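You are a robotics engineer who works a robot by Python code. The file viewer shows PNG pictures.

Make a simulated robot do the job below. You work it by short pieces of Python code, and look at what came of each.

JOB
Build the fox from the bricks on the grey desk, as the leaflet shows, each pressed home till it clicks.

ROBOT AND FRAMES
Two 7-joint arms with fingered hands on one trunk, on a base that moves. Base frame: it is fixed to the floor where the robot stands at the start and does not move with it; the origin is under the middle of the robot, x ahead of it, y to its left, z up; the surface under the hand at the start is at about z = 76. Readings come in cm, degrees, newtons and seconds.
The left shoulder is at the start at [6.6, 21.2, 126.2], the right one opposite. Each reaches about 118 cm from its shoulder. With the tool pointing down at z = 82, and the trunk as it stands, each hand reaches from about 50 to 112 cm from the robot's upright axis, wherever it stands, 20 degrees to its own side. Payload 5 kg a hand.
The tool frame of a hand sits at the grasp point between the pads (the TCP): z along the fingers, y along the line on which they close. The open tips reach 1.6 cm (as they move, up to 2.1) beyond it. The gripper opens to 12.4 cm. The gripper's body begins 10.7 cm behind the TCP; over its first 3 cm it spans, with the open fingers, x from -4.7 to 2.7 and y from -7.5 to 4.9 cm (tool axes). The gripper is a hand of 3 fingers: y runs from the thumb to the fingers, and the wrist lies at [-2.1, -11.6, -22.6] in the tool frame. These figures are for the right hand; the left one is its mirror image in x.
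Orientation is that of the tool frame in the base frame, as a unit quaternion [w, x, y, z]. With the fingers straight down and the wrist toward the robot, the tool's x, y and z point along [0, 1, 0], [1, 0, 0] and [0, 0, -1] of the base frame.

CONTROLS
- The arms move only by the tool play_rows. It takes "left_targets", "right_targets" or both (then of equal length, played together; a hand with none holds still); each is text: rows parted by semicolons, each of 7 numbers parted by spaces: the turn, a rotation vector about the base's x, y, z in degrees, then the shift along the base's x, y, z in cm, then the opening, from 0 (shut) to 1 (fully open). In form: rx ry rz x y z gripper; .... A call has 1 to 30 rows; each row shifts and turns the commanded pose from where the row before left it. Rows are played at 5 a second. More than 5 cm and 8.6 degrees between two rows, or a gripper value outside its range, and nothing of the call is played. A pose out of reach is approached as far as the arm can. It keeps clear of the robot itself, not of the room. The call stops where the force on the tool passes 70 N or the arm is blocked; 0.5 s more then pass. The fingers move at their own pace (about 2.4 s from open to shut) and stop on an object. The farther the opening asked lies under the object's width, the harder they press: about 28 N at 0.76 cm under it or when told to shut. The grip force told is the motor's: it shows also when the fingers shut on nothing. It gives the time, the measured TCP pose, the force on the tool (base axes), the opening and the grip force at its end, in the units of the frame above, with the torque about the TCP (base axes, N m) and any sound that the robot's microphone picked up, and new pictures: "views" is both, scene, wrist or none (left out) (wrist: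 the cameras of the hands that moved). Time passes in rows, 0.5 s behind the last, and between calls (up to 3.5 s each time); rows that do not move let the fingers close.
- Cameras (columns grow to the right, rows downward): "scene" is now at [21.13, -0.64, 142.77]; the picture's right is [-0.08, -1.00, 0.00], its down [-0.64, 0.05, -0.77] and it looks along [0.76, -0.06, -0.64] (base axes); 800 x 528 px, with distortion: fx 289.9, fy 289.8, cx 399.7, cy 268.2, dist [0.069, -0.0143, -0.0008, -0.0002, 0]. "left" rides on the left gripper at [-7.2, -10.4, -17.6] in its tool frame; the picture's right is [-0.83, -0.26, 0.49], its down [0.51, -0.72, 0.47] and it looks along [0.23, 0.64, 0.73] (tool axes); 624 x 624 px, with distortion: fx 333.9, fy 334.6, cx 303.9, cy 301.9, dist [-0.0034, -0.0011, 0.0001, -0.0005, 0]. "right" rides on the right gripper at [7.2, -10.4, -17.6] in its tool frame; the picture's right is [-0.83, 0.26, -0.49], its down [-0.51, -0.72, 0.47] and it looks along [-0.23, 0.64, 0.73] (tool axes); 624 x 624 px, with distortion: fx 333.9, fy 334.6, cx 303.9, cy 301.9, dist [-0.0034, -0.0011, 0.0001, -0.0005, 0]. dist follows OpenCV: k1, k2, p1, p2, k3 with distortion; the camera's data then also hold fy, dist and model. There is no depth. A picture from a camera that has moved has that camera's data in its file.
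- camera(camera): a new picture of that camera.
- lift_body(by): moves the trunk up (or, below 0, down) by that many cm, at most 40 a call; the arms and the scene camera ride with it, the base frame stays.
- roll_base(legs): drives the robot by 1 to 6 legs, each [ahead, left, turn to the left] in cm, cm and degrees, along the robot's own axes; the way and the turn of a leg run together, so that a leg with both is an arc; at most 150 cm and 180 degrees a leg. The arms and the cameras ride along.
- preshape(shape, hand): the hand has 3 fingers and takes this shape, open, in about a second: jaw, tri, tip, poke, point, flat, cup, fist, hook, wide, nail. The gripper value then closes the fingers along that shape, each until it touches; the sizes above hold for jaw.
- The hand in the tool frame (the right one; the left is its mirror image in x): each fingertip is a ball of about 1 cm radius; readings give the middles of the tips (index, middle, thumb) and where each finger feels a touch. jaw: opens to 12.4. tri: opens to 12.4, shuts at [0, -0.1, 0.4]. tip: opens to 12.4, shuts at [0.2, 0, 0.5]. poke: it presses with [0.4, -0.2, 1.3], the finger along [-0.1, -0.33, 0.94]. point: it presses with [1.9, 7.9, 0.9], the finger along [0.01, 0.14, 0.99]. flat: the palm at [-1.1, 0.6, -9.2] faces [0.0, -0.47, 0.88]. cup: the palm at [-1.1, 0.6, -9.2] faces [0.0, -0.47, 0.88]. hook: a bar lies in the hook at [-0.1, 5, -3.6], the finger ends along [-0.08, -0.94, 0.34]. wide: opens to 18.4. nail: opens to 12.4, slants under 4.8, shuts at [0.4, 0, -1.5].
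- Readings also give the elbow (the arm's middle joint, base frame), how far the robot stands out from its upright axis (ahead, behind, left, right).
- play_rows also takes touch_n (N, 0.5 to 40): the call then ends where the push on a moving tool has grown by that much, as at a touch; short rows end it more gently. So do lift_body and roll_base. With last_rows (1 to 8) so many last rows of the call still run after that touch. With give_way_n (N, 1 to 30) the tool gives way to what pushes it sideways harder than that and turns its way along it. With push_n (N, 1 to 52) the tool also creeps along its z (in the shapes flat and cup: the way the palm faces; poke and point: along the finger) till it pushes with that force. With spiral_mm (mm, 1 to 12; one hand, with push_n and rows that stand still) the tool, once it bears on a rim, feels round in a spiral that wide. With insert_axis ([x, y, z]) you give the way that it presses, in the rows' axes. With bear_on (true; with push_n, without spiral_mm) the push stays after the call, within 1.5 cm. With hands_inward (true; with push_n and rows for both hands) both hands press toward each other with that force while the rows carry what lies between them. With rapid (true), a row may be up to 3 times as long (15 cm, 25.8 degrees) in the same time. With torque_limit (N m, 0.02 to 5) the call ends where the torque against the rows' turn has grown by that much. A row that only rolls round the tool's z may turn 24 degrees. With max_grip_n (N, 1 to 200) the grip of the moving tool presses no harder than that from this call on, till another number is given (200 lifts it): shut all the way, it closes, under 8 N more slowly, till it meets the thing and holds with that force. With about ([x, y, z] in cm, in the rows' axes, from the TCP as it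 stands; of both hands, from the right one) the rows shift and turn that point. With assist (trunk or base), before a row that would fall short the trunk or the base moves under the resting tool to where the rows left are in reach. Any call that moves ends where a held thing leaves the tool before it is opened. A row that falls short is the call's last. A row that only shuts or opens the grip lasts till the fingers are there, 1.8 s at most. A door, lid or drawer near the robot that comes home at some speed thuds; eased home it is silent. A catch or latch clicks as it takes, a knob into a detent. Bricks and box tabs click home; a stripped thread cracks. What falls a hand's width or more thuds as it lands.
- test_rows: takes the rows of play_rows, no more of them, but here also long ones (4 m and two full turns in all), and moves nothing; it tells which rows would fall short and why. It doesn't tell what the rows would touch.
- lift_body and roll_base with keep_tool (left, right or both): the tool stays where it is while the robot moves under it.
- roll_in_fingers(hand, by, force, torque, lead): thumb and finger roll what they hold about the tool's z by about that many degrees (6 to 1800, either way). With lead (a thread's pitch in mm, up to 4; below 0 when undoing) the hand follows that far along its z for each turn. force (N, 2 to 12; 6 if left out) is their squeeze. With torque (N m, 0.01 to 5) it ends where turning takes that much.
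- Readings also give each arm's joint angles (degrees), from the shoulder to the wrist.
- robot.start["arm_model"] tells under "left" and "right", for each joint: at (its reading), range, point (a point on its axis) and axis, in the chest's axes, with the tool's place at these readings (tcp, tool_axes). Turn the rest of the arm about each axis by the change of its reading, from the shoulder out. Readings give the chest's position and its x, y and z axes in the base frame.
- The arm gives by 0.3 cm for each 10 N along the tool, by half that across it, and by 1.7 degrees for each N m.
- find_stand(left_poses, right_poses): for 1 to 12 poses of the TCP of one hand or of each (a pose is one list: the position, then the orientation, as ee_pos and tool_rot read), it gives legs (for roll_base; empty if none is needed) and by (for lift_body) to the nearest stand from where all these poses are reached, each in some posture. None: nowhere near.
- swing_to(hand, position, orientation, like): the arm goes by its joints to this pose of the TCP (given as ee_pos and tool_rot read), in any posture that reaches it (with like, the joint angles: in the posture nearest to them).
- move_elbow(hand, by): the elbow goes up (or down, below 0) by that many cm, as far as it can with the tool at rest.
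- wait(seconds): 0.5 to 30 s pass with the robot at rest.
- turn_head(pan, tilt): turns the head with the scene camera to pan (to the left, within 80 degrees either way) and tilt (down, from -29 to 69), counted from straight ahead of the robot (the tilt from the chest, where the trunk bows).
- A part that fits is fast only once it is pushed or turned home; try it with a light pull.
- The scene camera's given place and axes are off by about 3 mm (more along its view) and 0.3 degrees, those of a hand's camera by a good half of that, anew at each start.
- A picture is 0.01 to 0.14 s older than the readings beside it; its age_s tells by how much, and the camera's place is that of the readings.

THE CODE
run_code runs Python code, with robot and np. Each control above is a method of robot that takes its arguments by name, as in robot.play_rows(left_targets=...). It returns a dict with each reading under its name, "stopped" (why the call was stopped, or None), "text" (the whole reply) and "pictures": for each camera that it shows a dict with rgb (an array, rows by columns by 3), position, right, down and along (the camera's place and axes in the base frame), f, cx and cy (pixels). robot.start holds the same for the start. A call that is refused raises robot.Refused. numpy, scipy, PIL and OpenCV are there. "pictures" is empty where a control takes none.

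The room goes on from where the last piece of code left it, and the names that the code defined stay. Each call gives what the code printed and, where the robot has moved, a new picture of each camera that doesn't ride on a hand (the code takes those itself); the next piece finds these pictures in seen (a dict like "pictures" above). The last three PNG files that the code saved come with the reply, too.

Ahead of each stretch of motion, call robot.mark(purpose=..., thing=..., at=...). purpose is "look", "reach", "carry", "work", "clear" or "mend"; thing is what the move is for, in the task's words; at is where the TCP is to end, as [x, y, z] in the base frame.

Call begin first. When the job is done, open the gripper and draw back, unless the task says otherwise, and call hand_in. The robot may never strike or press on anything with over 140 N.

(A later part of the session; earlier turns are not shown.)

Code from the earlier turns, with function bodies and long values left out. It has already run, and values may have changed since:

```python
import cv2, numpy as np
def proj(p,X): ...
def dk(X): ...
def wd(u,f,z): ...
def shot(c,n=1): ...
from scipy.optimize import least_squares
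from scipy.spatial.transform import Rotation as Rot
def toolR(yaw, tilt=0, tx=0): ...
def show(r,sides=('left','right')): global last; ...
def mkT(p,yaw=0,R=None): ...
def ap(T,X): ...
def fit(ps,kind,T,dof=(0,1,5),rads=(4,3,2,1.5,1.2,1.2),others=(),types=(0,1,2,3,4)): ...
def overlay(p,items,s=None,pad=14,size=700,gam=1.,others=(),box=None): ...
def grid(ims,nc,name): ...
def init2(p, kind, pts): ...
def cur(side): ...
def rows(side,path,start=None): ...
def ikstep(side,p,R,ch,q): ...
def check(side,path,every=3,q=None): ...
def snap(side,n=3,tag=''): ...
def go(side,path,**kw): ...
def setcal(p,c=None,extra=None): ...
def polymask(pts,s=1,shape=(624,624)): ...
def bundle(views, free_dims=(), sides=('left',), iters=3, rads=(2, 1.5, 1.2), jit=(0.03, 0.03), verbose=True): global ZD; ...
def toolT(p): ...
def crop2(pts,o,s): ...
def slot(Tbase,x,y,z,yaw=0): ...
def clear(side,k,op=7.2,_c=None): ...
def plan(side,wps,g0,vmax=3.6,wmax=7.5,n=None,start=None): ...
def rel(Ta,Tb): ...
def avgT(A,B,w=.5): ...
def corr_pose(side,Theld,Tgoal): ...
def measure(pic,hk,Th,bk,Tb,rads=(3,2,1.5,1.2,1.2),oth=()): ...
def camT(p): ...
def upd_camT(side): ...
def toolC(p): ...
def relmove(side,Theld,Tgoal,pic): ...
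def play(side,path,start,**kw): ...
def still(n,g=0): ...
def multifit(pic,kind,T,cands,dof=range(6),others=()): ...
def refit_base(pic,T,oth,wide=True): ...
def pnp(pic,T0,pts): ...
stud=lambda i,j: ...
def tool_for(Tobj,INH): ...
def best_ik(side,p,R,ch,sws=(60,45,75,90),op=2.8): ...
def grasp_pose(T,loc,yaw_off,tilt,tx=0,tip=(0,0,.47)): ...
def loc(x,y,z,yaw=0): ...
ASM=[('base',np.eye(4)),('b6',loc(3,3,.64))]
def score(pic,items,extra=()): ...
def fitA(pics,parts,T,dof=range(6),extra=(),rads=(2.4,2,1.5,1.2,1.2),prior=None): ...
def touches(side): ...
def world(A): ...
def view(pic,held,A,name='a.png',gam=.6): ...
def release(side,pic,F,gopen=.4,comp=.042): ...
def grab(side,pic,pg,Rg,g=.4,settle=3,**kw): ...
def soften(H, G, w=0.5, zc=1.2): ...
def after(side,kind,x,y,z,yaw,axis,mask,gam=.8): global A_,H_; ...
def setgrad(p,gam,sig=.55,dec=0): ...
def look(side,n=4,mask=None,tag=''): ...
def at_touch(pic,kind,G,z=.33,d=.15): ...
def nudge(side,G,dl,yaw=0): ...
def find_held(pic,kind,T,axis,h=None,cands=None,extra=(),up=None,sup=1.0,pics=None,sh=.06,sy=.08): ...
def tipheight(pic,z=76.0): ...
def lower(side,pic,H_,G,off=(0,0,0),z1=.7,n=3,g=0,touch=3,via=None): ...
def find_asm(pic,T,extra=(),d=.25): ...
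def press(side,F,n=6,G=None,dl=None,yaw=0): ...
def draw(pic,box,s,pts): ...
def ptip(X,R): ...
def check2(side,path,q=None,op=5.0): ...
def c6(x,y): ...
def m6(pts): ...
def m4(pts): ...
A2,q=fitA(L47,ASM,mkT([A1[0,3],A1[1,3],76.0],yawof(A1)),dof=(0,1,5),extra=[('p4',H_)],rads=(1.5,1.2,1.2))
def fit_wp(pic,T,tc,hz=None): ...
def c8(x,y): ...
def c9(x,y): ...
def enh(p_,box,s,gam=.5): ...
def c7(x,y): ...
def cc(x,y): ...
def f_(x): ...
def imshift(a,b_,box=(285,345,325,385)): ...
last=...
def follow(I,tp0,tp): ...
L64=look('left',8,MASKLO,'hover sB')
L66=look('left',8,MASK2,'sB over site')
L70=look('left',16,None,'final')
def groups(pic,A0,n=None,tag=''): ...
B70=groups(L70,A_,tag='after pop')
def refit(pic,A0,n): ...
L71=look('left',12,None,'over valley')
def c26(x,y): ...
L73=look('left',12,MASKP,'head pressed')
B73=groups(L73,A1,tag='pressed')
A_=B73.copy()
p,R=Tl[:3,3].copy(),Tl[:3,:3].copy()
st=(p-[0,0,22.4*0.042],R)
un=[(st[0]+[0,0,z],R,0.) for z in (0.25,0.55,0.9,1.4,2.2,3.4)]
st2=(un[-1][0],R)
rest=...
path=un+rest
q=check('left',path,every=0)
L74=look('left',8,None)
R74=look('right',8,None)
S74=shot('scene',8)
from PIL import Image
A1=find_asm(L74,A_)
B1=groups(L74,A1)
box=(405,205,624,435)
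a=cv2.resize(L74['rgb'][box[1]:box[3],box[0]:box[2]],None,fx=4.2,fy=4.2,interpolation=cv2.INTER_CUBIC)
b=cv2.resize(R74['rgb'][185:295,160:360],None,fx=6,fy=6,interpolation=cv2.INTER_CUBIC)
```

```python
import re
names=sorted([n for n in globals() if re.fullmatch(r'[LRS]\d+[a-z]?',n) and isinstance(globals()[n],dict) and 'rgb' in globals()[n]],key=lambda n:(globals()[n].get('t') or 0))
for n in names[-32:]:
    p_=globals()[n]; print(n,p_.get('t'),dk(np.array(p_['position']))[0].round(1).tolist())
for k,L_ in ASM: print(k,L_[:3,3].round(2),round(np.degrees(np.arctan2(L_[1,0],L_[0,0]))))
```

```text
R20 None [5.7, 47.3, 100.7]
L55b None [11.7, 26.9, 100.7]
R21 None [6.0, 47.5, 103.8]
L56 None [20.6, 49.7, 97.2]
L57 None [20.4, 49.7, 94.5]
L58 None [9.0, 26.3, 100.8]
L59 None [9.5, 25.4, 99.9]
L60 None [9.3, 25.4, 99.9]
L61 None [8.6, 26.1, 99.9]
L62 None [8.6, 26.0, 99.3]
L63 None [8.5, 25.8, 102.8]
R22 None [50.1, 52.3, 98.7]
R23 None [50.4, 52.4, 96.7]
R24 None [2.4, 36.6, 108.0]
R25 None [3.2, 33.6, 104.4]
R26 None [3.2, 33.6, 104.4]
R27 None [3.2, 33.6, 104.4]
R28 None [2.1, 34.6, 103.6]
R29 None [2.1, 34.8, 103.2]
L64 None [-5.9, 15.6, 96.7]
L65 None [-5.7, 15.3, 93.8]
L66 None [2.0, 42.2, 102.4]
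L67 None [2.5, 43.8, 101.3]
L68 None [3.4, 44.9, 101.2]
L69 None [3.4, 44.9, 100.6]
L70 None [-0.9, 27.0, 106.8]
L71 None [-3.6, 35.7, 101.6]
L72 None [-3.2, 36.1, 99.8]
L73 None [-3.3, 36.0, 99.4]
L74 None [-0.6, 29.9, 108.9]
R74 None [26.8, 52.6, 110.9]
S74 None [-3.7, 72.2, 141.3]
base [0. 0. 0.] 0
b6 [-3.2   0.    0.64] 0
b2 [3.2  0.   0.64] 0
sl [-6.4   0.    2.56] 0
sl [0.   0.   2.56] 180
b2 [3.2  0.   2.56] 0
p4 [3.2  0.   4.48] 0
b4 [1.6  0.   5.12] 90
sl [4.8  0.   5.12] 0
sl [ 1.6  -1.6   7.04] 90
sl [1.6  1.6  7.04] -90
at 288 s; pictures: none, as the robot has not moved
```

```python
def tryfit(n,nparts,A0=None):
    p_=globals()[n]; A0=A_ if A0 is None else A0
    parts=ASM[:nparts]; best=[]
    for dx in(-.6,-.3,0,.3,.6):
        for dy in(-.6,-.3,0,.3,.6):
            try:
                T1,q=fitA(p_,parts,A0@mkT([dx,dy,0]),dof=(0,1,2,5),rads=(3.2,2.4,2,1.5)); best.append((score(p_,[(k,T1@L_) for k,L_ in parts],()),T1))
            except Exception as e: pass
    best.sort(key=lambda a:-a[0]); T1,q=fitA(p_,parts,best[0][1],rads=(1.5,1.2,1.2))
    print('==',n,[round(b[0]) for b in best[:3]],q,rel(A0,T1))
    groups(p_,T1,nparts); return T1
T70=tryfit('L70',11)
T71=tryfit('L71',11)
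T73=tryfit('L73',11)
grid([overlay(L70,world(T70),gam=.7,size=640),overlay(L71,world(T71),gam=.7,size=640),overlay(L73,world(T73),gam=.7,size=640)],3,'/tmp/g1.png')
```

```text
== L70 [782, 779, 697] (2013, 0.35) (array([-0.185,  0.006,  0.024]), array([-0.95,  0.42, -0.08]))
 low (1301, 0.34) [9.0e-04 2.2e-03 1.0e+00]
   sC (70, 0.24) (array([ 0.043,  0.01 , -0.   ]), array([ 0. , -0. ,  0.1]))
   wp (27, 0.15) (array([ 0.071,  0.012, -0.   ]), array([-0.  ,  0.  , -0.46]))
   b4 (107, 0.22) (array([0.046, 0.031, 0.   ]), array([-0.  ,  0.  , -0.69]))
   snout (73, 0.17) (array([ 0.121, -0.004, -0.   ]), array([-0.  ,  0.  , -0.29]))
   earF (182, 0.28) (array([ 0.136,  0.025, -0.   ]), array([-0.  ,  0.  , -0.57]))
   earB (182, 0.22) (array([0.136, 0.075, 0.   ]), array([-0.  ,  0.  , -0.76]))
   head (485, 0.32) (array([ 0.137,  0.057, -0.   ]), array([-0.  ,  0.  , -0.41]))
   head (497, 0.26) (array([-0.013,  0.049,  0.144]), array([-0.97,  0.73, -0.8 ]))
== L71 [1007, 1006, 675] (2047, 0.32) (array([-0.053,  0.167,  0.117]), array([-0.16,  0.  ,  0.04]))
 low (1644, 0.31) [-2.1e-03 -8.0e-04  1.0e+00]
   sC (84, 0.24) (array([ 0.048, -0.004, -0.   ]), array([0.  , 0.  , 0.12]))
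   wp (50, 0.22) (array([ 0.022, -0.049,  0.   ]), array([-0.  , -0.  , -0.08]))
   b4 (106, 0.25) (array([ 0.01 ,  0.026, -0.   ]), array([-0.  , -0.  , -0.28]))
   snout few
   earF (151, 0.21) (array([ 0.14,  0.09, -0.  ]), array([-0.  , -0.  , -0.61]))
   earB (42, 0.26) (array([-0.028,  0.186, -0.   ]), array([0.  , 0.01, 5.62]))
   head (275, 0.34) (array([ 0.089,  0.096, -0.   ]), array([0.  , 0.  , 0.93]))
   head (300, 0.27) (array([-0.312,  0.032,  0.398]), array([-1.14,  0.76, -1.25]))
== L73 [1014, 653, 635] (2066, 0.31) (array([-0.016, -0.005,  0.033]), array([-0.06,  0.07,  0.03]))
 low (1651, 0.31) [-0.0023 -0.0021  1.    ]
   sC (102, 0.25) (array([ 0.056, -0.006,  0.   ]), array([0.  , 0.  , 0.21]))
   wp (50, 0.15) (array([ 0.021, -0.036,  0.   ]), array([-0.  , -0.  , -0.18]))
   b4 (89, 0.21) (array([ 0.001, -0.002,  0.   ]), array([-0.  , -0.  , -0.86]))
   snout few
   earF (147, 0.23) (array([ 0.073,  0.001, -0.   ]), array([-0.  , -0.  , -1.01]))
   earB (28, 0.24) (array([-0.061,  0.065, -0.   ]), array([-0.  , -0.  , -0.21]))
   head (249, 0.29) (array([ 0.037,  0.007, -0.   ]), array([-0.  , -0.  , -0.23]))
   head (248, 0.24) (array([-0.203,  0.024,  0.242]), array([ 0.2 ,  0.52, -0.91]))
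at 288 s; pictures: g1.png
```

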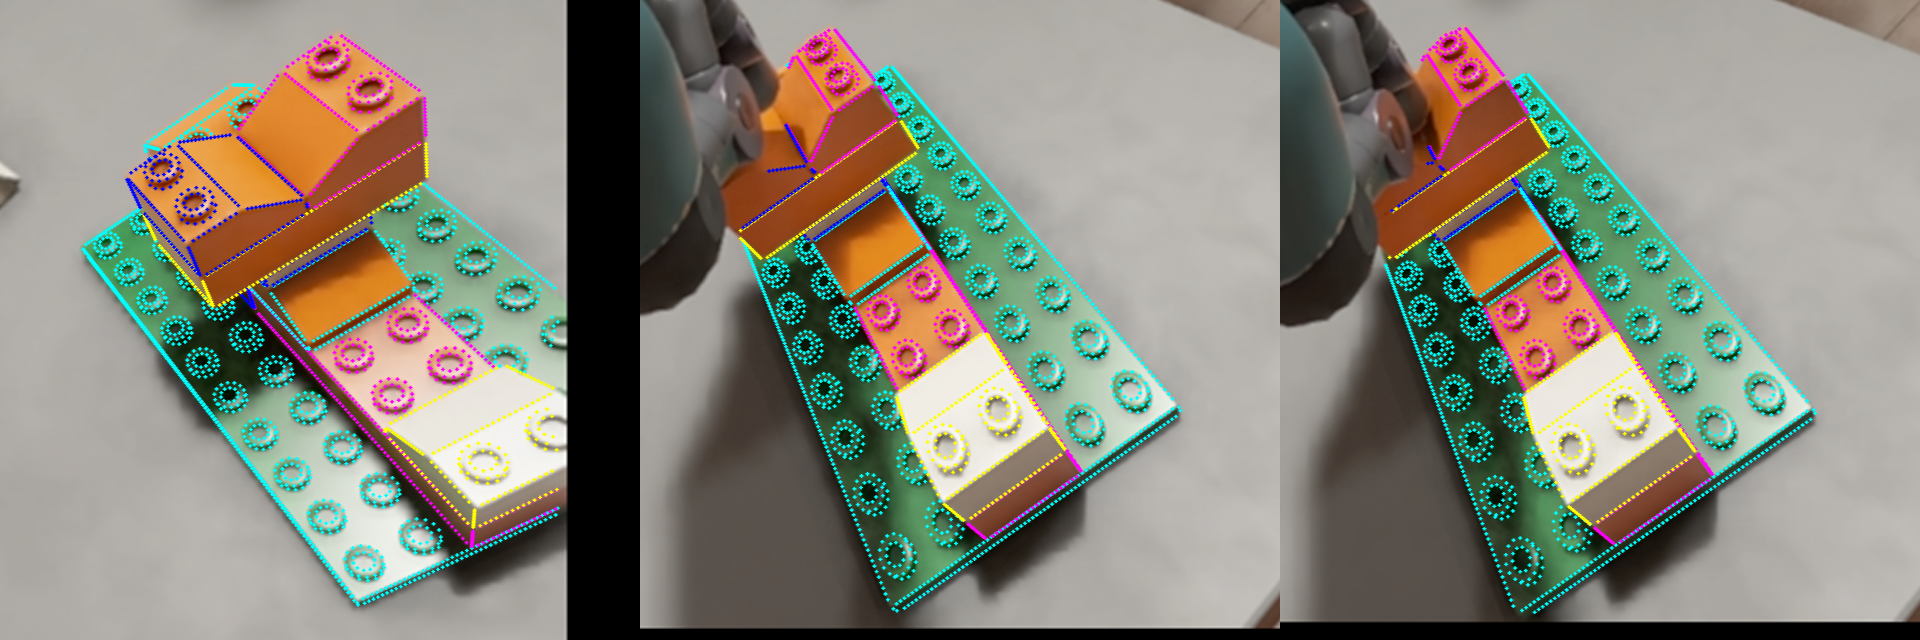

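```python
grid([cv2.resize(globals()[n]['rgb'],(480,480)) for n in ('L58','L62','L63','L64','L65','L66','L67','L69','R24','R25','R28','R29')],4,'/tmp/g2.png')
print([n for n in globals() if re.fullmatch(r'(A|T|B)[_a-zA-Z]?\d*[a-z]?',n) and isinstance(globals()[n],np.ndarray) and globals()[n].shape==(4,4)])
```

```text
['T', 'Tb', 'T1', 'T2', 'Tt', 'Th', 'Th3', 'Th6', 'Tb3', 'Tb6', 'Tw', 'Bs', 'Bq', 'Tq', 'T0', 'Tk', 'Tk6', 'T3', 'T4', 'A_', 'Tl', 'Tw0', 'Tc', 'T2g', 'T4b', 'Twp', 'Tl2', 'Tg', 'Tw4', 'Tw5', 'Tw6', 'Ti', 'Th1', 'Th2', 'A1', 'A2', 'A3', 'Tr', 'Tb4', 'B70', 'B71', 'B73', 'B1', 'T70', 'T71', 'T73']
at 288 s; pictures: g2.png
```

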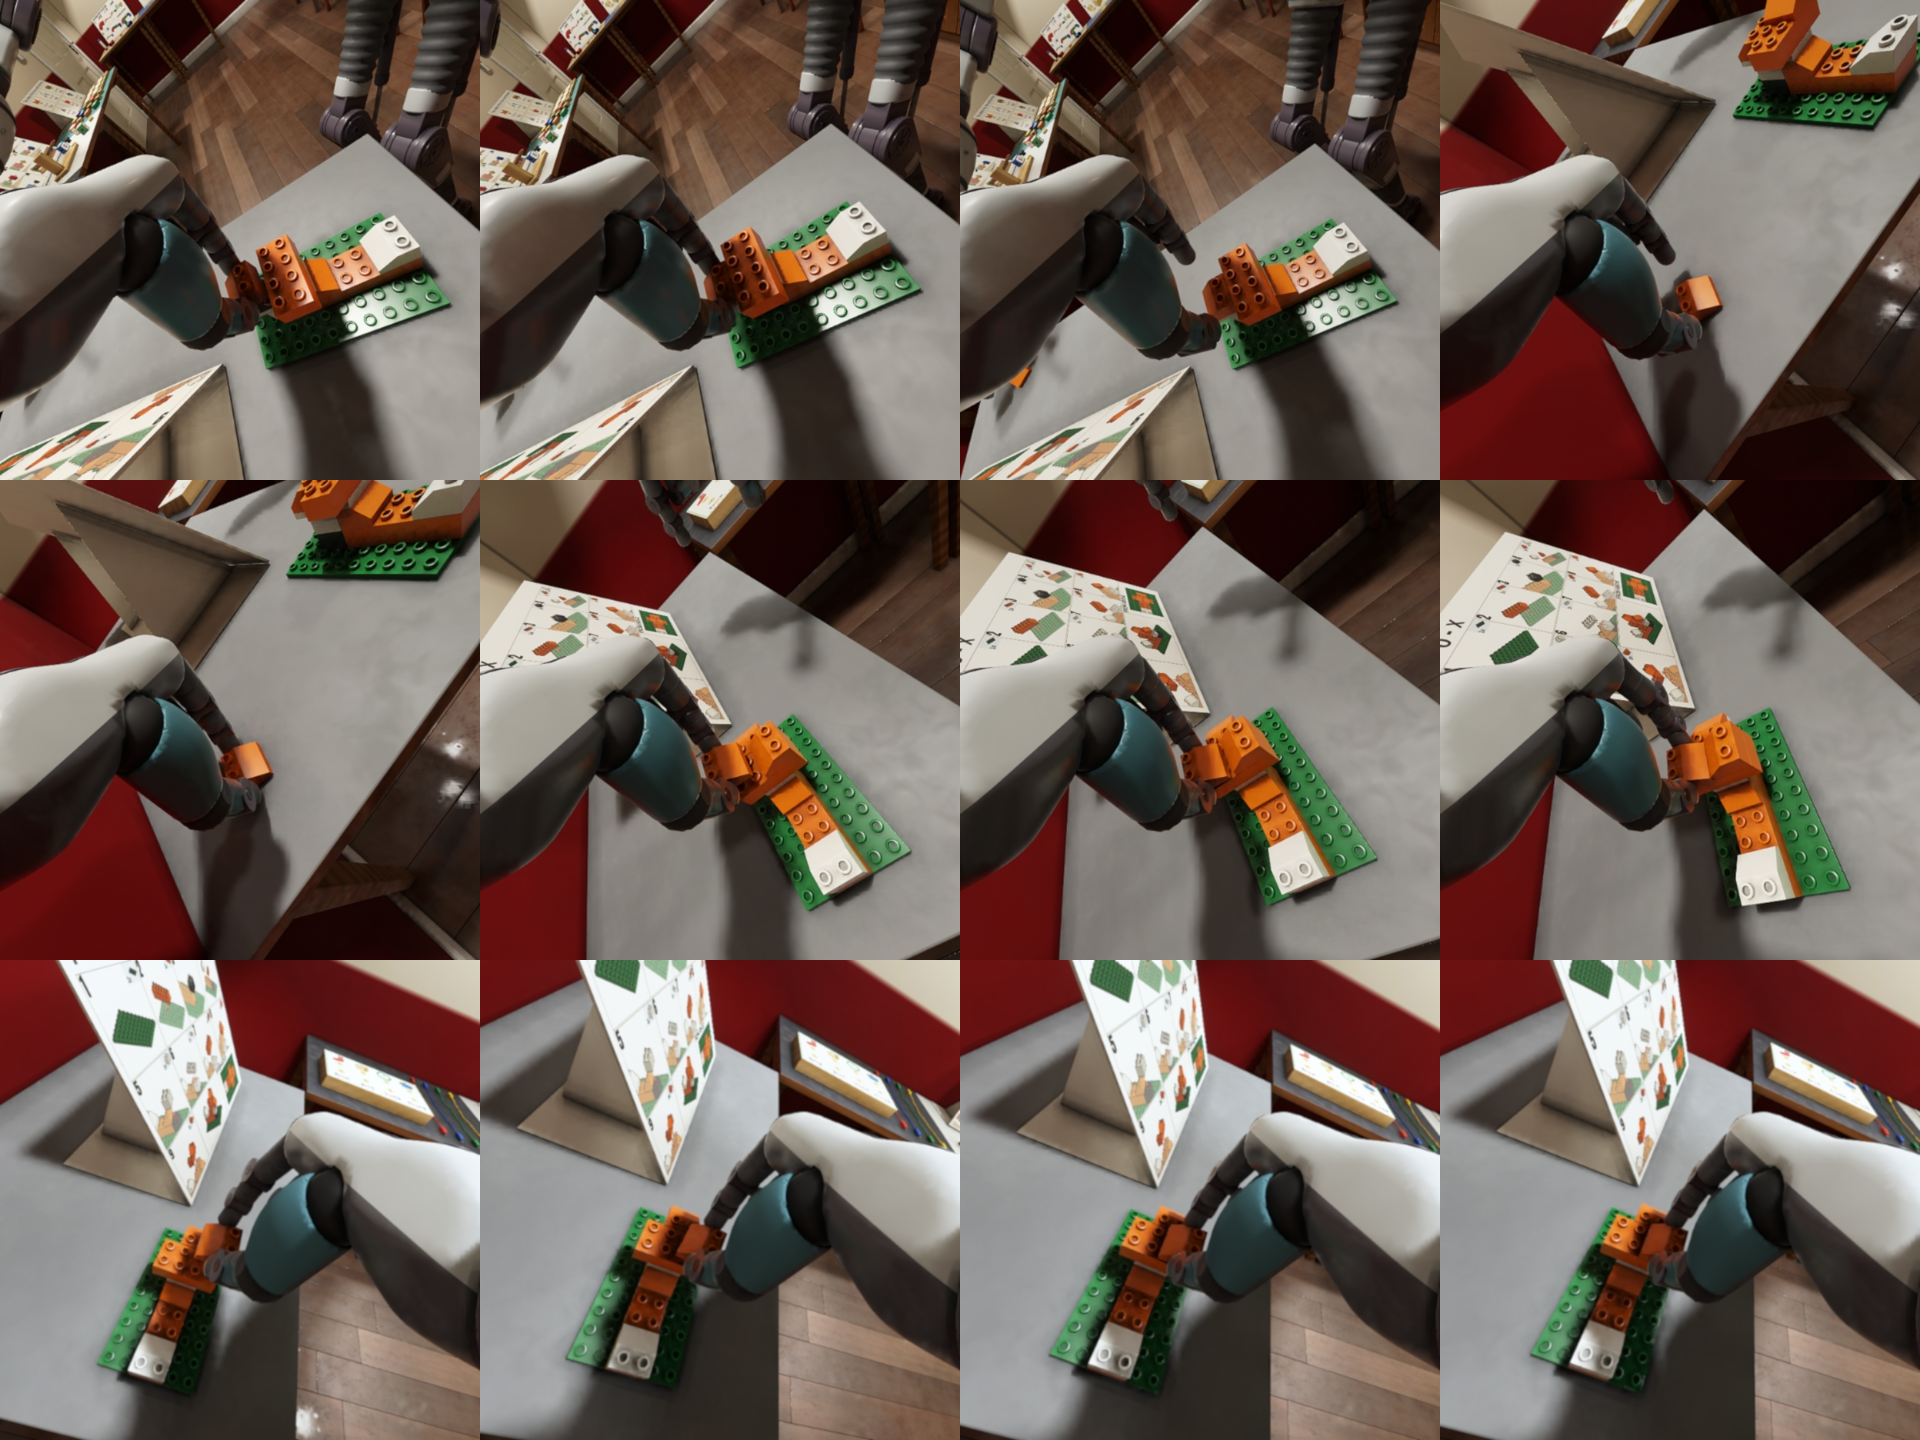

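```python
def gsearch(p_,nparts,A0,yaws=(-14,-12,-10,-8,-6,-4,-2,0,2,4,6,8,10,12,14),rng=1.6,step=.32):
    parts=ASM[:nparts]; best=[]
    for yw in yaws:
        Ry=np.eye(4); Ry[:3,:3]=Rot.from_euler('z',yw,degrees=True).as_matrix()
        for dx in np.arange(-rng,rng+.01,step):
            for dy in np.arange(-rng,rng+.01,step):
                T1=A0@mkT([dx,dy,0])@Ry
                best.append((score(p_,[(k,T1@L_) for k,L_ in parts],()),T1))
    best.sort(key=lambda a:-a[0]); o=[]
    for s_,T1 in best[:10]:
        try:
            T2,q=fitA(p_,parts,T1,dof=(0,1,2,5),rads=(3.2,2.4,2,1.5)); o.append((score(p_,[(k,T2@L_) for k,L_ in parts],()),T2))
        except Exception as e: pass
    o.sort(key=lambda a:-a[0]); T1,q=fitA(p_,parts,o[0][1],rads=(1.5,1.2,1.2))
    print([round(b[0]) for b in o[:4]],q,rel(A0,T1)); return T1
import time
for n in ('A1','A2','A3','Tb4'): print(n,rel(A_,globals()[n]))
t0=time.time(); score(L66,world(A_),()); print(time.time()-t0)
```

```text
A1 (array([-0.088,  0.092, -0.008]), array([-0.  ,  0.4 , -0.26]))
A2 (array([0.938, 0.049, 0.078]), array([-0.17,  0.02,  9.3 ]))
A3 (array([0.947, 0.033, 0.042]), array([-0.17,  0.02,  9.33]))
Tb4 (array([58.453,  1.046,  0.174]), array([-0.16,  0.09, 58.95]))
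0.25496411323547363
at 288 s; pictures: none, as the robot has not moved
```

```python
def nfit(n,nparts,A0):
    p_=globals()[n]; parts=ASM[:nparts]; best=[]
    for dx,dy in((0,0),(.3,0),(-.3,0),(0,.3),(0,-.3),(.3,.3),(-.3,-.3),(.3,-.3),(-.3,.3)):
        try:
            T1,q=fitA(p_,parts,A0@mkT([dx,dy,0]),dof=(0,1,2,5),rads=(3.2,2.4,2,1.5)); best.append((score(p_,[(k,T1@L_) for k,L_ in parts],()),T1))
        except Exception as e: pass
    best.sort(key=lambda a:-a[0]); T1,q=fitA(p_,parts,best[0][1],rads=(1.5,1.2,1.2))
    print('==',n,[round(b[0]) for b in best[:3]],q,rel(A0,T1))
    groups(p_,T1,nparts); return T1
T66=nfit('L66',10,A2)
T64=nfit('L64',10,A2)
grid([overlay(L66,[(k,T66@L_) for k,L_ in ASM[:10]],gam=.7,size=800),overlay(L64,[(k,T64@L_) for k,L_ in ASM[:10]],gam=.7,size=800)],2,'/tmp/g3.png')
```

```text
== L66 [1068, 541, 472] (2279, 0.34) (array([-0.499,  0.303, -0.017]), array([0.27, 0.04, 1.66]))
 low (1699, 0.34) [-0.0056 -0.      1.    ]
   sC (57, 0.16) (array([ 0.041,  0.01 , -0.   ]), array([0.  , 0.  , 0.05]))
   wp (27, 0.1) (array([ 0.06 ,  0.015, -0.   ]), array([-0.  , -0.  , -0.02]))
   b4 (183, 0.25) (array([ 0.053,  0.007, -0.   ]), array([0.  , 0.  , 0.06]))
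   snout (76, 0.2) (array([ 0.085, -0.002, -0.   ]), array([0.  , 0.  , 0.25]))
   earF (183, 0.25) (array([ 0.09 , -0.016, -0.   ]), array([-0.  , -0.  , -0.35]))
   head (373, 0.28) (array([ 0.062, -0.002, -0.   ]), array([0.  , 0.  , 0.24]))
   head (376, 0.25) (array([ 0.048,  0.019, -0.015]), array([0.4 , 0.62, 0.22]))
== L64 [1041, 1039, 412] (1992, 0.31) (array([-0.562,  0.29 ,  0.074]), array([0.34, 0.18, 1.67]))
 low (1380, 0.31) [ 0.0024 -0.0018  1.    ]
   sC (117, 0.26) (array([ 0.045, -0.041,  0.   ]), array([-0.  ,  0.  ,  0.34]))
   wp (60, 0.2) (array([ 0.017, -0.032,  0.   ]), array([ 0.  , -0.  , -0.18]))
   b4 (263, 0.25) (array([ 0.013, -0.075,  0.   ]), array([ 0.  , -0.  , -0.35]))
   snout (91, 0.27) (array([ 0.064, -0.084,  0.   ]), array([ 0.  , -0.  , -0.12]))
   earF (46, 0.15) (array([ 0.07 , -0.129,  0.   ]), array([ 0.  , -0.  , -0.09]))
   head (309, 0.27) (array([ 0.023, -0.08 ,  0.   ]), array([ 0.  , -0.  , -0.17]))
   head (304, 0.22) (array([-0.143,  0.112,  0.128]), array([ 0.29, -0.09,  0.18]))
at 288 s; pictures: g3.png
```

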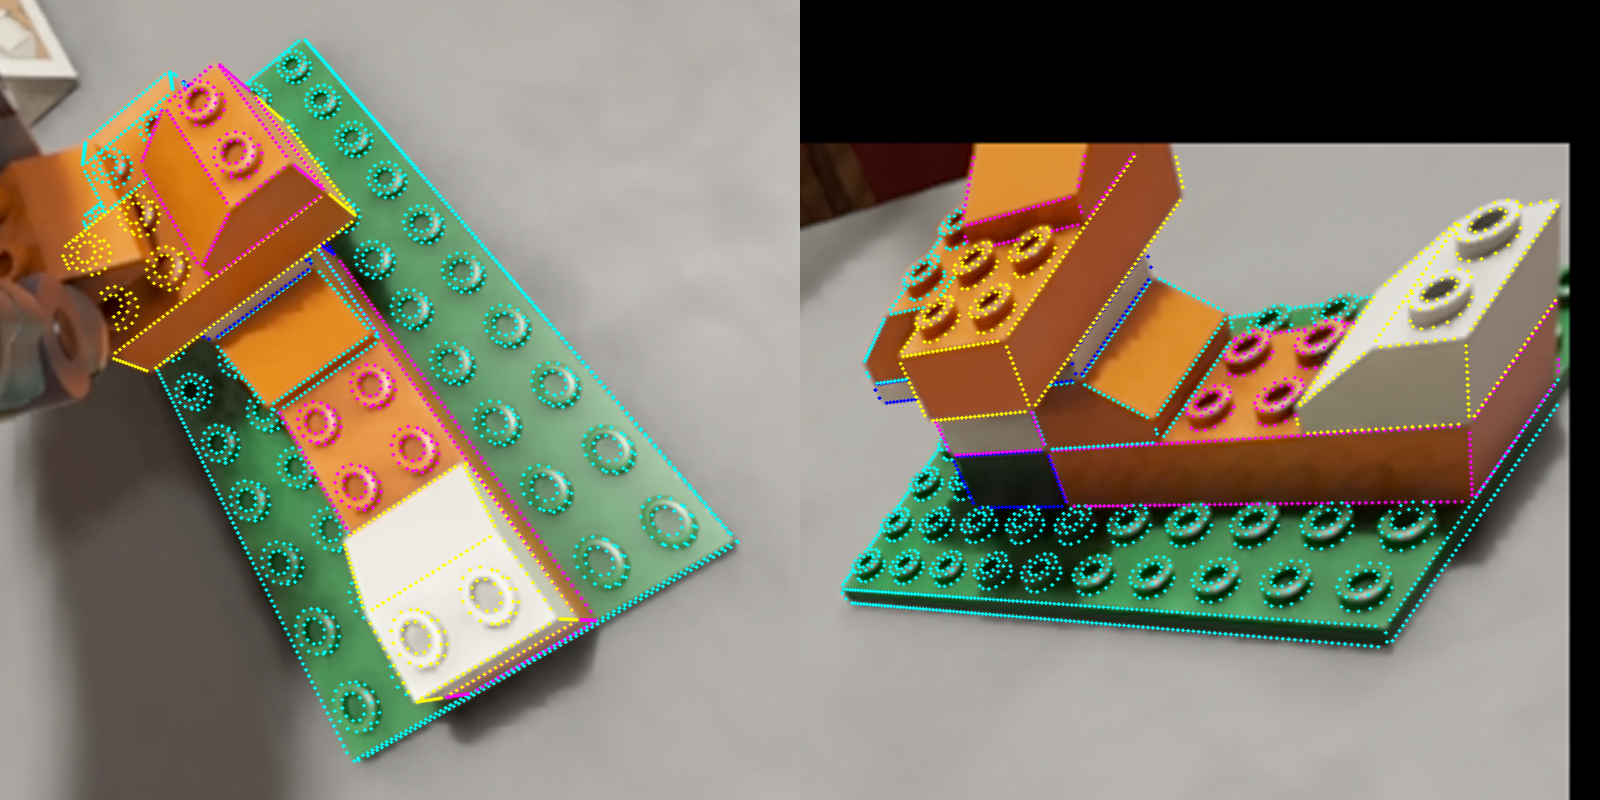

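```python
def rect(p_,T,z,xr,yr,s=100):
    xs=np.arange(xr[0],xr[1],1/s); ys=np.arange(yr[0],yr[1],1/s)
    X,Y=np.meshgrid(xs,ys); P=np.c_[X.ravel(),Y.ravel(),np.full(X.size,z)]
    uv=proj(p_,ap(T,P)).astype(np.float32)
    return cv2.remap(p_['f32'].astype(np.float32),uv[:,0].reshape(X.shape),uv[:,1].reshape(X.shape),cv2.INTER_CUBIC)
from scipy.optimize import minimize
def patch(p_,T,c,r=.72,n=29):
    g=np.linspace(-r,r,n); X,Y=np.meshgrid(g,g); m=X**2+Y**2<=r*r
    P=np.c_[X[m]+c[0],Y[m]+c[1],np.full(m.sum(),c[2])]; uv=proj(p_,ap(T,P))
    from scipy.ndimage import map_coordinates
    return np.stack([map_coordinates(p_['f32'][...,k],[uv[:,1],uv[:,0]],order=3,prefilter=True) for k in range(3)],1)
def rel_stud(p_,T,c0,c1,r=.62):
    a=patch(p_,T,c0,r); a=a-a.mean(0); a/=np.linalg.norm(a)
    def f(d):
        b=patch(p_,T,(c1[0]+d[0],c1[1]+d[1],c1[2]),r); b=b-b.mean(0); return 1-(a*b).sum()/np.linalg.norm(b)
    o=minimize(f,[0,0],method='Nelder-Mead',options=dict(xatol=2e-3,fatol=1e-5,initial_simplex=[[0,0],[.06,0],[0,.06]]))
    return o.x.round(3),round(1-o.fun,2)
zt=8.96+.35
for nm,p_,T_ in(('L74',L74,B1),('L70',L70,B70)):
    print(nm)
    for x in(.8,2.4):
        d,c=rel_stud(p_,T_,(x,-2.4,zt),(x,2.4,zt)); print('  ears x',x,d,c,'yaw',round(-np.degrees(d[0]/4.8),2))
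    for x in(-4,-2.4):
        d,c=rel_stud(p_,T_,(x,-.8,2.56+.35),(x,.8,2.56+.35)); print('  b6 x',x,d,c,'yaw',round(-np.degrees(d[0]/1.6),2))
    for x in(-5.6,-4,-2.4,-.8):
        d,c=rel_stud(p_,T_,(x,-4,.64+.35),(x,4,.64+.35)); print('  base x',x,d,c,'yaw',round(-np.degrees(d[0]/8),2))
ims=[np.clip(rect(p_,T_,8.96,(-1.5,5),(-4.2,4.2),90),0,255).astype(np.uint8) for p_,T_ in((L74,B1),(L70,B70))]
for im in ims:
    for x in(0,3.2): cv2.line(im,(int((x+1.5)*90),0),(int((x+1.5)*90),im.shape[0]),(0,255,255),1)
    for y in(-3.2,-1.6,1.6,3.2): cv2.line(im,(0,int((y+4.2)*90)),(im.shape[1],int((y+4.2)*90)),(0,255,255),1)
grid(ims,2,'/tmp/g4.png')
```

```text
L74
  ears x 0.8 [0.053 0.023] 0.92 yaw -0.63
  ears x 2.4 [0.047 0.012] 0.95 yaw -0.56
  b6 x -4 [-0.004  0.005] 0.98 yaw 0.14
  b6 x -2.4 [-0.002 -0.001] 0.97 yaw 0.07
  base x -5.6 [-0.019  0.015] 0.64 yaw 0.14
  base x -4 [-0.024  0.018] 0.63 yaw 0.17
  base x -2.4 [-0.012  0.016] 0.7 yaw 0.09
  base x -0.8 [-0.022  0.031] 0.2 yaw 0.16
L70
  ears x 0.8 [0.014 0.062] 0.94 yaw -0.17
  ears x 2.4 [0.007 0.052] 0.93 yaw -0.08
  b6 x -4 [-0.001 -0.007] 0.97 yaw 0.04
  b6 x -2.4 [ 0.002 -0.004] 0.97 yaw -0.07
code195:13: RuntimeWarning: invalid value encountered in divide
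  a=patch(p_,T,c0,r); a=a-a.mean(0); a/=np.linalg.norm(a)
  base x -5.6 [0. 0.] nan yaw -0.0
  base x -4 [0.043 0.055] 0.1 yaw -0.31
  base x -2.4 [ 0.005 -0.009] 0.72 yaw -0.04
  base x -0.8 [-0.01   0.017] 0.46 yaw 0.07
at 288 s; pictures: g4.png
```

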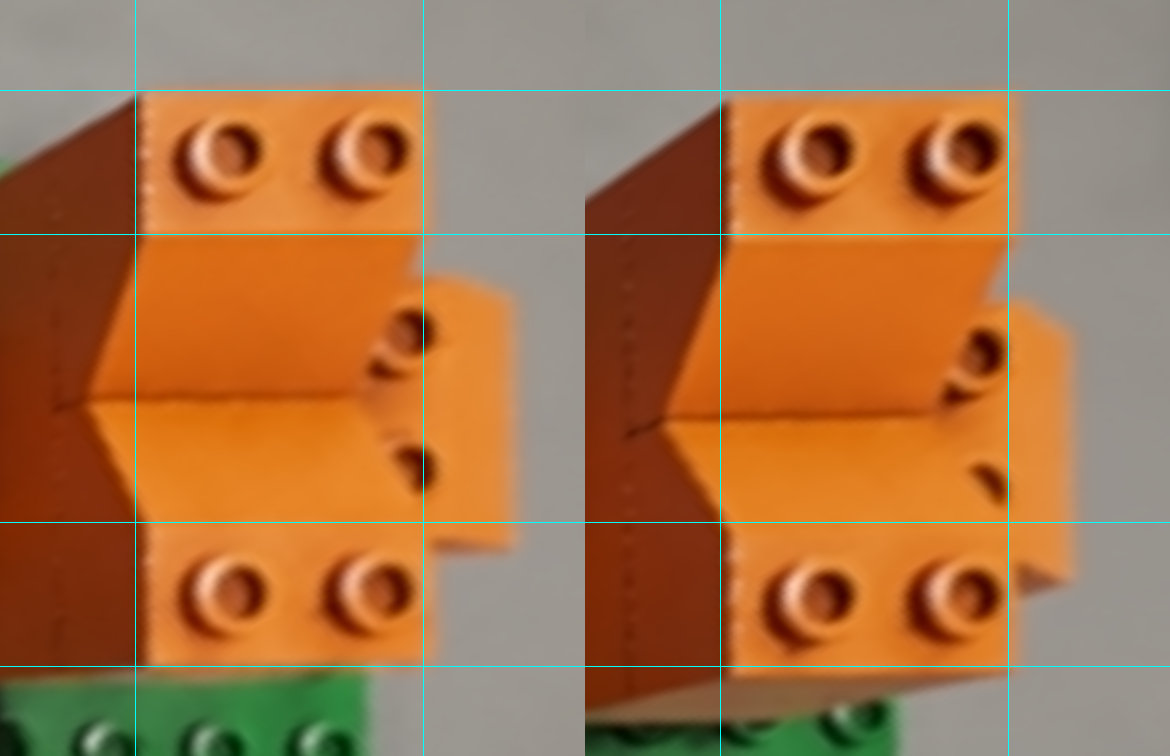

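```python
from scipy.ndimage import map_coordinates,gaussian_filter1d
def edge_dir(p_,T,a,b,hw=.22,m=.12,n=40):
    # horizontal edge a->b in fox frame: returns yaw (deg) and mean offset (cm) along the left normal
    a=np.array(a,float); b=np.array(b,float); d=(b-a); Ln=np.linalg.norm(d); d/=Ln; nn=np.array([-d[1],d[0],0])
    s=np.linspace(m,1-m,n)*Ln; t=np.arange(-hw-.1,hw+.1001,.01)
    P=a+s[:,None,None]*d+t[None,:,None]*nn; uv=proj(p_,ap(T,P.reshape(-1,3)))
    I=np.stack([map_coordinates(p_['f32'][...,k],[uv[:,1],uv[:,0]],order=3) for k in range(3)],1).reshape(n,len(t),3)
    G=np.linalg.norm(gaussian_filter1d(I,3,axis=1,order=1),axis=2); ok=np.abs(t)<=hw
    o=[];w=[]
    for g in G:
        g2=np.where(ok,g,0); j=g2.argmax(); lo=j;hi=j
        while lo>0 and g[lo-1]>.5*g[j] and g[lo-1]<=g[lo]: lo-=1
        while hi<len(t)-1 and g[hi+1]>.5*g[j] and g[hi+1]<=g[hi]: hi+=1
        ww=g[lo:hi+1]-.5*g[j]; o.append((ww*t[lo:hi+1]).sum()/ww.sum()); w.append(g[j])
    o=np.array(o); r=least_squares(lambda x:x[0]+x[1]*(s-Ln/2)-o,[np.median(o),0],loss='cauchy',f_scale=.012)
    return f'yaw {np.degrees(r.x[1]):+.2f} off {r.x[0]:+.3f} mad {np.median(np.abs(r.fun)):.3f} g {np.median(w):.1f}'
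E={'tail back top':((-8,1.6,4.48),(-8,-1.6,4.48)),
'tail side +y':((-8,1.6,4.48),(-6.4,1.6,4.48)),
'tail front lip':((-4.8,1.6,2.88),(-4.8,-1.6,2.88)),
'b6 -y top':((-4.8,-1.6,2.56),(-1.6,-1.6,2.56)),
'b6 +y top':((-4.8,1.6,2.56),(-1.6,1.6,2.56)),
'sC foot':((-1.6,1.6,2.56),(-1.6,-1.6,2.56)),
'sC lip':((-1.6,1.6,2.88),(-1.6,-1.6,2.88)),
'wp back bottom':((0,1.6,4.48),(0,-1.6,4.48)),
'b4 back bottom':((0,3.2,5.12),(0,-3.2,5.12)),
'b4 back bottom mid':((0,1.4,5.12),(0,-2.0,5.12)),
'earF ridge':((0,-1.6,8.96),(3.2,-1.6,8.96)),
'earF outer':((0,-3.2,8.96),(3.2,-3.2,8.96)),
'earB ridge':((0,1.6,8.96),(3.2,1.6,8.96)),
'earB outer':((0,3.2,8.96),(3.2,3.2,8.96)),
'ear seam':((0,0,7.36),(3.2,0,7.36)),
'snout front':((6.4,1.6,5.44),(6.4,-1.6,5.44)),
'base back':((-8,4.8,.64),(-8,-1,.64)),
'base +y':((-8,4.8,.64),(-1,4.8,.64))}
B66=groups(L66,T66,10)
for nm,p_,T_ in(('L74',L74,B1),('L70',L70,B70),('L73',L73,B73),('L66',L66,B66)):
    print(nm)
    for k,(a,b) in E.items():
        try: print('  ',k.ljust(20),edge_dir(p_,T_,a,b,hw=.16 if 'sC' in k or 'wp' in k or 'mid' in k else .25))
        except Exception as e: print('  ',k,'-')
```

```text
low (1699, 0.34) [-0.0056 -0.      1.    ]
   sC (57, 0.16) (array([ 0.041,  0.01 , -0.   ]), array([0.  , 0.  , 0.05]))
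   wp (27, 0.1) (array([ 0.06 ,  0.015, -0.   ]), array([-0.  , -0.  , -0.02]))
   b4 (183, 0.25) (array([ 0.053,  0.007, -0.   ]), array([0.  , 0.  , 0.06]))
   snout (76, 0.2) (array([ 0.085, -0.002, -0.   ]), array([0.  , 0.  , 0.25]))
   earF (183, 0.25) (array([ 0.09 , -0.016, -0.   ]), array([-0.  , -0.  , -0.35]))
   head (373, 0.28) (array([ 0.062, -0.002, -0.   ]), array([0.  , 0.  , 0.24]))
   head (376, 0.25) (array([ 0.048,  0.019, -0.015]), array([0.4 , 0.62, 0.22]))
L74
   tail back top        yaw +0.12 off +0.005 mad 0.002 g 17.9
   tail side +y         yaw -0.10 off -0.007 mad 0.003 g 18.8
   tail front lip       yaw +0.09 off +0.230 mad 0.009 g 3.3
   b6 -y top            yaw +1.25 off +0.016 mad 0.035 g 10.7
   b6 +y top            yaw -0.02 off -0.005 mad 0.002 g 17.6
   sC foot              yaw -0.23 off +0.056 mad 0.007 g 9.6
   sC lip               yaw -0.27 off -0.066 mad 0.009 g 9.6
   wp back bottom       yaw -0.41 off +0.068 mad 0.003 g 5.0
   b4 back bottom       yaw -0.24 off -0.225 mad 0.009 g 5.2
   b4 back bottom mid   yaw -0.94 off +0.094 mad 0.025 g 3.5
   earF ridge           yaw -0.57 off -0.009 mad 0.003 g 4.1
   earF outer           yaw -0.46 off +0.008 mad 0.001 g 4.9
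   earB ridge           yaw -0.75 off -0.001 mad 0.009 g 1.3
   earB outer           yaw -4.50 off +0.075 mad 0.016 g 5.8
   ear seam             yaw -0.42 off -0.019 mad 0.006 g 4.8
   snout front          yaw -0.02 off +0.198 mad 0.001 g 3.0
   base back            yaw -0.37 off -0.014 mad 0.007 g 3.7
   base +y              yaw -0.24 off -0.028 mad 0.005 g 6.4
L70
code196:14: RuntimeWarning: invalid value encountered in scalar divide
  ww=g[lo:hi+1]-.5*g[j]; o.append((ww*t[lo:hi+1]).sum()/ww.sum()); w.append(g[j])
   tail back top -
   tail side +y         yaw -0.04 off -0.007 mad 0.002 g 20.0
   tail front lip       yaw -0.09 off +0.223 mad 0.021 g 5.1
   b6 -y top            yaw -0.25 off +0.048 mad 0.012 g 7.3
   b6 +y top            yaw +0.19 off +0.009 mad 0.003 g 19.0
   sC foot              yaw -0.00 off +0.044 mad 0.006 g 8.4
   sC lip               yaw -0.01 off -0.095 mad 0.008 g 8.5
   wp back bottom       yaw -0.26 off +0.057 mad 0.004 g 5.1
   b4 back bottom       yaw +0.03 off -0.234 mad 0.004 g 4.5
   b4 back bottom mid   yaw -0.98 off +0.065 mad 0.007 g 3.4
   earF ridge           yaw -0.81 off +0.059 mad 0.004 g 3.9
   earF outer           yaw -0.80 off +0.062 mad 0.002 g 5.6
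   earB ridge           yaw +1.36 off +0.130 mad 0.021 g 0.6
   earB outer           yaw -0.54 off +0.086 mad 0.008 g 7.1
   ear seam             yaw -0.72 off -0.014 mad 0.002 g 6.1
   snout front          yaw -0.04 off +0.205 mad 0.001 g 2.6
   base back            yaw -0.06 off -0.017 mad 0.006 g 3.3
   base +y              yaw -0.04 off +0.008 mad 0.003 g 13.2
L73
   tail back top        yaw +0.10 off -0.011 mad 0.001 g 24.1
   tail side +y         yaw +0.37 off -0.017 mad 0.002 g 24.3
   tail front lip       yaw +0.22 off +0.153 mad 0.005 g 18.7
   b6 -y top            yaw -0.27 off -0.008 mad 0.004 g 9.2
   b6 +y top            yaw +0.28 off -0.010 mad 0.003 g 13.6
   sC foot              yaw +0.33 off -0.127 mad 0.011 g 7.9
   sC lip               yaw +0.02 off +0.142 mad 0.001 g 3.6
   wp back bottom       yaw -0.37 off +0.025 mad 0.004 g 4.8
   b4 back bottom       yaw -0.17 off +0.030 mad 0.010 g 3.9
   b4 back bottom mid   yaw +0.14 off +0.025 mad 0.009 g 3.8
   earF ridge           yaw -0.89 off +0.009 mad 0.008 g 3.4
   earF outer           yaw -0.56 off +0.032 mad 0.002 g 6.0
   earB ridge           yaw -0.53 off +0.029 mad 0.069 g 1.2
   earB outer           yaw +3.95 off +0.040 mad 0.058 g 0.5
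   ear seam             yaw -1.48 off -0.015 mad 0.188 g 1.9
   snout front          yaw +1.60 off +0.196 mad 0.056 g 1.1
   base back            yaw +0.22 off -0.006 mad 0.003 g 4.3
   base +y              yaw +0.11 off -0.016 mad 0.009 g 2.9
L66
   tail back top        yaw +0.30 off +0.008 mad 0.001 g 20.1
   tail side +y         yaw +0.12 off -0.015 mad 0.002 g 20.2
   tail front lip       yaw +0.19 off +0.063 mad 0.002 g 16.8
   b6 -y top            yaw +0.09 off -0.002 mad 0.004 g 7.5
   b6 +y top            yaw -0.08 off -0.003 mad 0.006 g 10.4
   sC foot              yaw +0.29 off +0.012 mad 0.013 g 5.0
   sC lip               yaw -0.58 off +0.140 mad 0.007 g 9.7
   wp back bottom       yaw -0.07 off +0.051 mad 0.004 g 4.8
   b4 back bottom       yaw -0.12 off -0.237 mad 0.007 g 5.0
   b4 back bottom mid   yaw -0.01 off +0.076 mad 0.005 g 4.1
   earF ridge           yaw +0.06 off -0.018 mad 0.003 g 3.5
   earF outer           yaw -1.90 off -0.044 mad 0.042 g 5.2
   earB ridge           yaw +0.65 off -0.004 mad 0.060 g 1.5
   earB outer           yaw -0.47 off -0.027 mad 0.076 g 1.5
   ear seam             yaw +2.25 off +0.066 mad 0.102 g 1.5
   snout front          yaw -0.10 off +0.205 mad 0.001 g 2.9
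   base back            yaw +2.39 off -0.092 mad 0.026 g 7.9
   base +y              yaw +0.22 off -0.017 mad 0.006 g 2.8
at 288 s; pictures: none, as the robot has not moved
```

```python
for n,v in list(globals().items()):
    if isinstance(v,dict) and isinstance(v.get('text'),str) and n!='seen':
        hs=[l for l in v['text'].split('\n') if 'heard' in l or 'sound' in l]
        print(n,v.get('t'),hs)
def rectx(p_,T,x,yr,zr,s=110):
    ys=np.arange(yr[1],yr[0],-1/s); zs=np.arange(zr[1],zr[0],-1/s); Y,Z=np.meshgrid(ys,zs)
    uv=proj(p_,ap(T,np.c_[np.full(Y.size,x),Y.ravel(),Z.ravel()])).astype(np.float32)
    im=cv2.remap(p_['f32'].astype(np.float32),uv[:,0].reshape(Y.shape),uv[:,1].reshape(Y.shape),cv2.INTER_CUBIC)
    im=(255*(np.clip(im,0,255)/255)**.6).astype(np.uint8)
    for z in(4.48,5.12,7.04,8.96):
        for y0 in(0,im.shape[1]-25): cv2.line(im,(y0,int((zr[1]-z)*s)),(y0+25,int((zr[1]-z)*s)),(0,0,255),1)
    return im
grid([rectx(p_,T_,0,(-3.8,3.8),(3.4,9.6)) for p_,T_ in((L66,B66),(L70,B70),(L73,B73),(L74,B1))],2,'/tmp/g5.png')
```

```text
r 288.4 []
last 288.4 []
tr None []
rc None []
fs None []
at 288 s; pictures: g5.png
```

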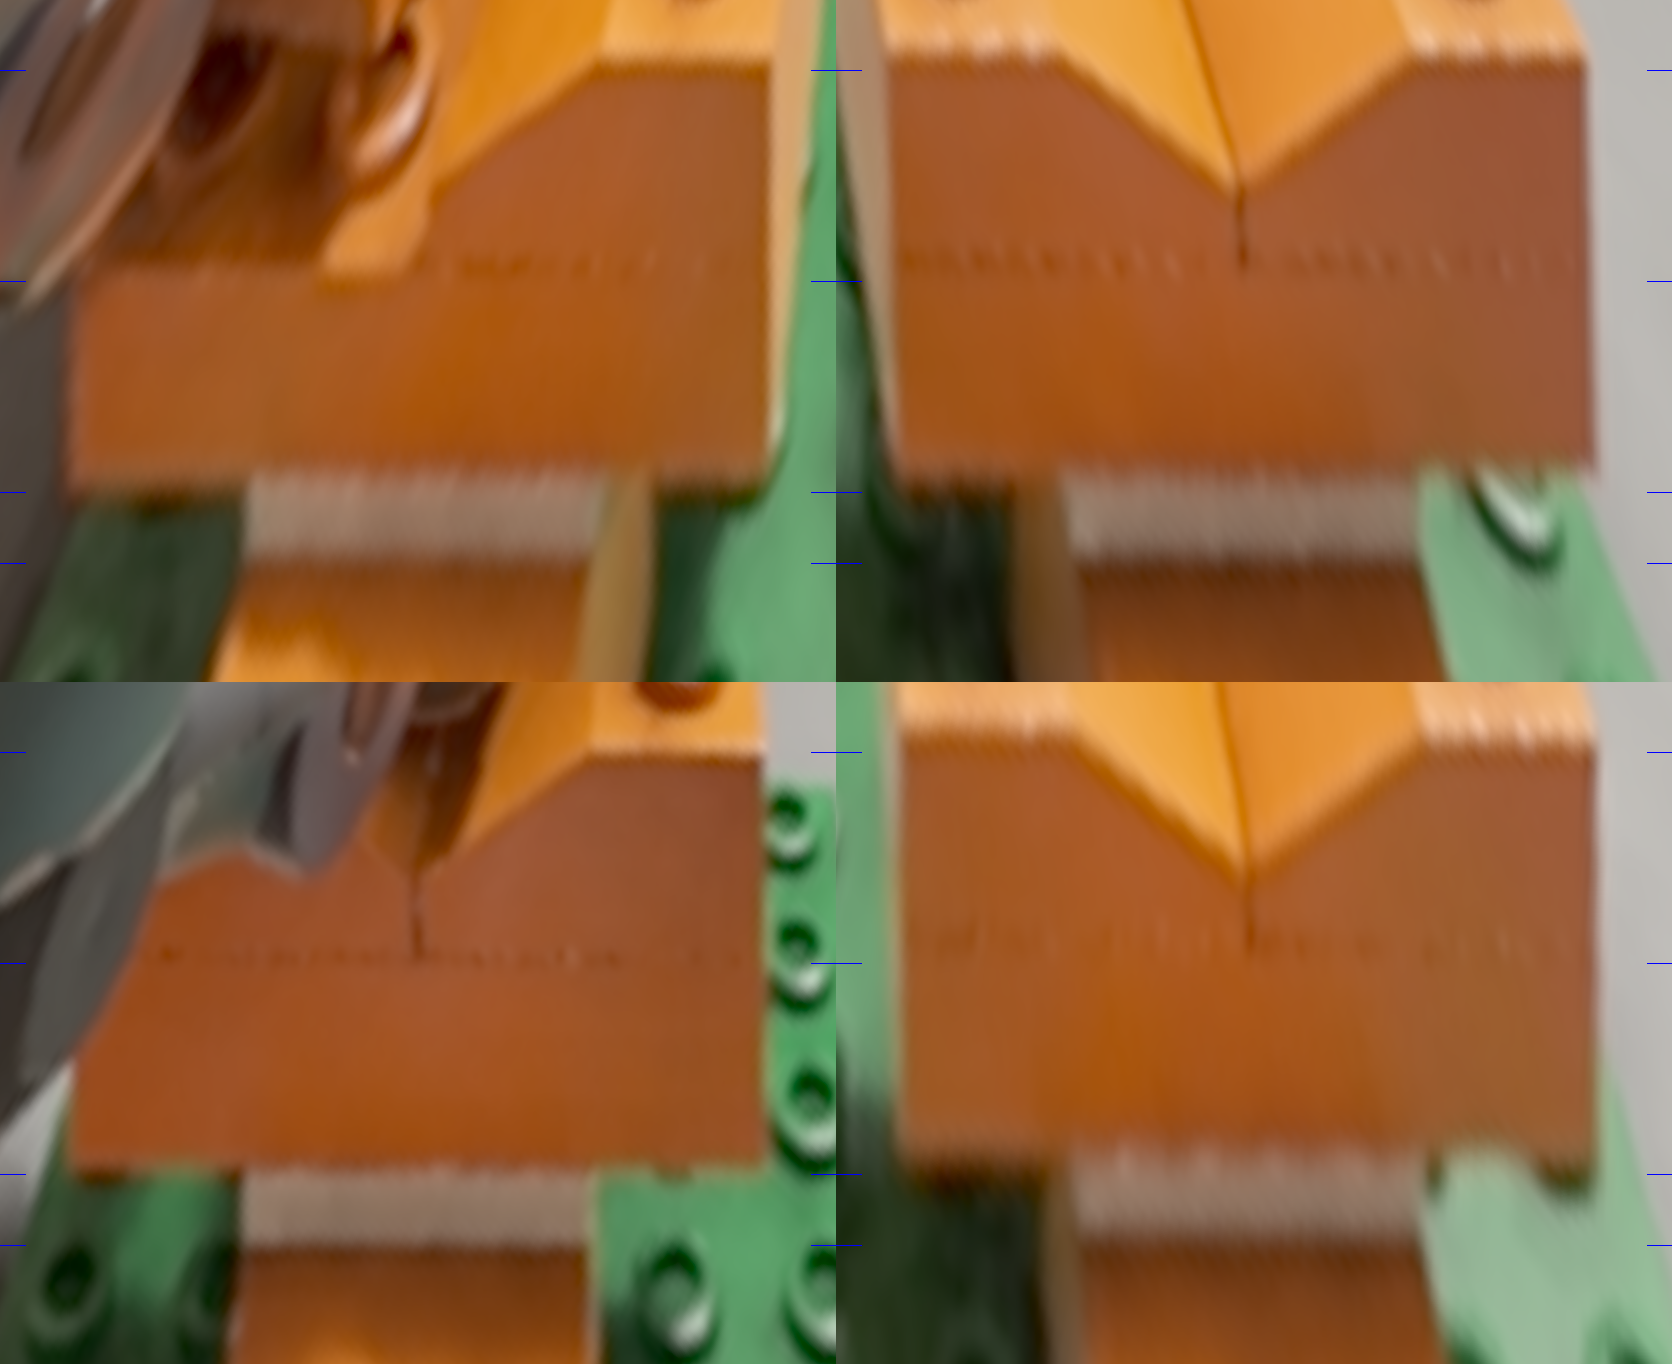

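```python
robot.mark(purpose='clear',thing='fox',at=[float(a) for a in last['left_ee_pos']])
r=robot.preshape(shape='jaw',hand='left'); show(r)
L75=look('left',8,None)
A5=find_asm(L75,A1); B5=groups(L75,A5)
Image.fromarray(L75['rgb']).resize((936,936),Image.LANCZOS).save('/tmp/fL.png')
```

```text
t 289.3 stopped: None | base [1.89, -24.81, -17.5] chest [6.22, -26.74, 127.21]
left pos [61.45, 4.31, 91.79] dk [11.1, 23.1, 91.8] yaw -45.35 z [0.062, 0.081, -0.995] F [0.2, -0.4, -0.5] T [-0.02, -0.03, -0.01] w 11.2 g 0.1
   q [-7.0, 56.8, 34.4, 130.6, 67.7, -69.3, -10.8] sw 66 {'wall': (15.0, 'elbow'), 'leaf': (6.2, 'knuck'), 'desk': (19.3, 'knuck')} tips [[-0.78, 6.71, 0.49], [1.48, 6.37, 0.55], [-0.05, -6.79, 0.39]]
right pos [67.93, -32.96, 92.15] dk [37.9, 49.8, 92.2] yaw -0.23 z [-0.002, 0.166, -0.986] F [0.9, -0.1, 0.1] T [0.01, -0.01, 0.03] w 9.91 g 0.0
   q [114.3, 25.7, -104.8, 112.8, -133.5, 59.7, -92.3] sw 99 {'wall': (45.4, 'knuck'), 'leaf': (19.7, 'knuck'), 'desk': (19.3, 'knuck')} tips [[0.03, 5.87, 0.52], [-1.2, -0.35, -5.74], [0.03, -6.06, 0.26]]
asm [953, 951, 944, 886, 868] 953 (2061, 0.36) (array([ 0.014, -0.034, -0.008]), array([-0.04, -0.09,  0.05]))
 low (1322, 0.37) [-3.4e-03 -6.0e-04  1.0e+00]
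   sC (78, 0.27) (array([ 0.031, -0.002, -0.   ]), array([0.  , 0.  , 0.16]))
   wp (26, 0.08) (array([ 0.07 , -0.026, -0.   ]), array([-0.  , -0.  , -0.29]))
   b4 (104, 0.3) (array([ 0.043,  0.011, -0.   ]), array([-0.  , -0.  , -0.79]))
   snout (90, 0.19) (array([ 0.106, -0.014, -0.   ]), array([-0.  , -0.  , -0.42]))
   earF (180, 0.26) (array([ 0.085, -0.007, -0.   ]), array([-0.  , -0.  , -0.73]))
   earB (208, 0.28) (array([ 0.113,  0.008, -0.   ]), array([-0.  , -0.  , -1.09]))
   head (514, 0.3) (array([ 0.093, -0.002, -0.   ]), array([-0.  , -0.  , -0.74]))
   head (511, 0.29) (array([0.003, 0.027, 0.097]), array([ 0.05,  0.56, -0.67]))
at 297 s; pictures: scene, fL.png
```

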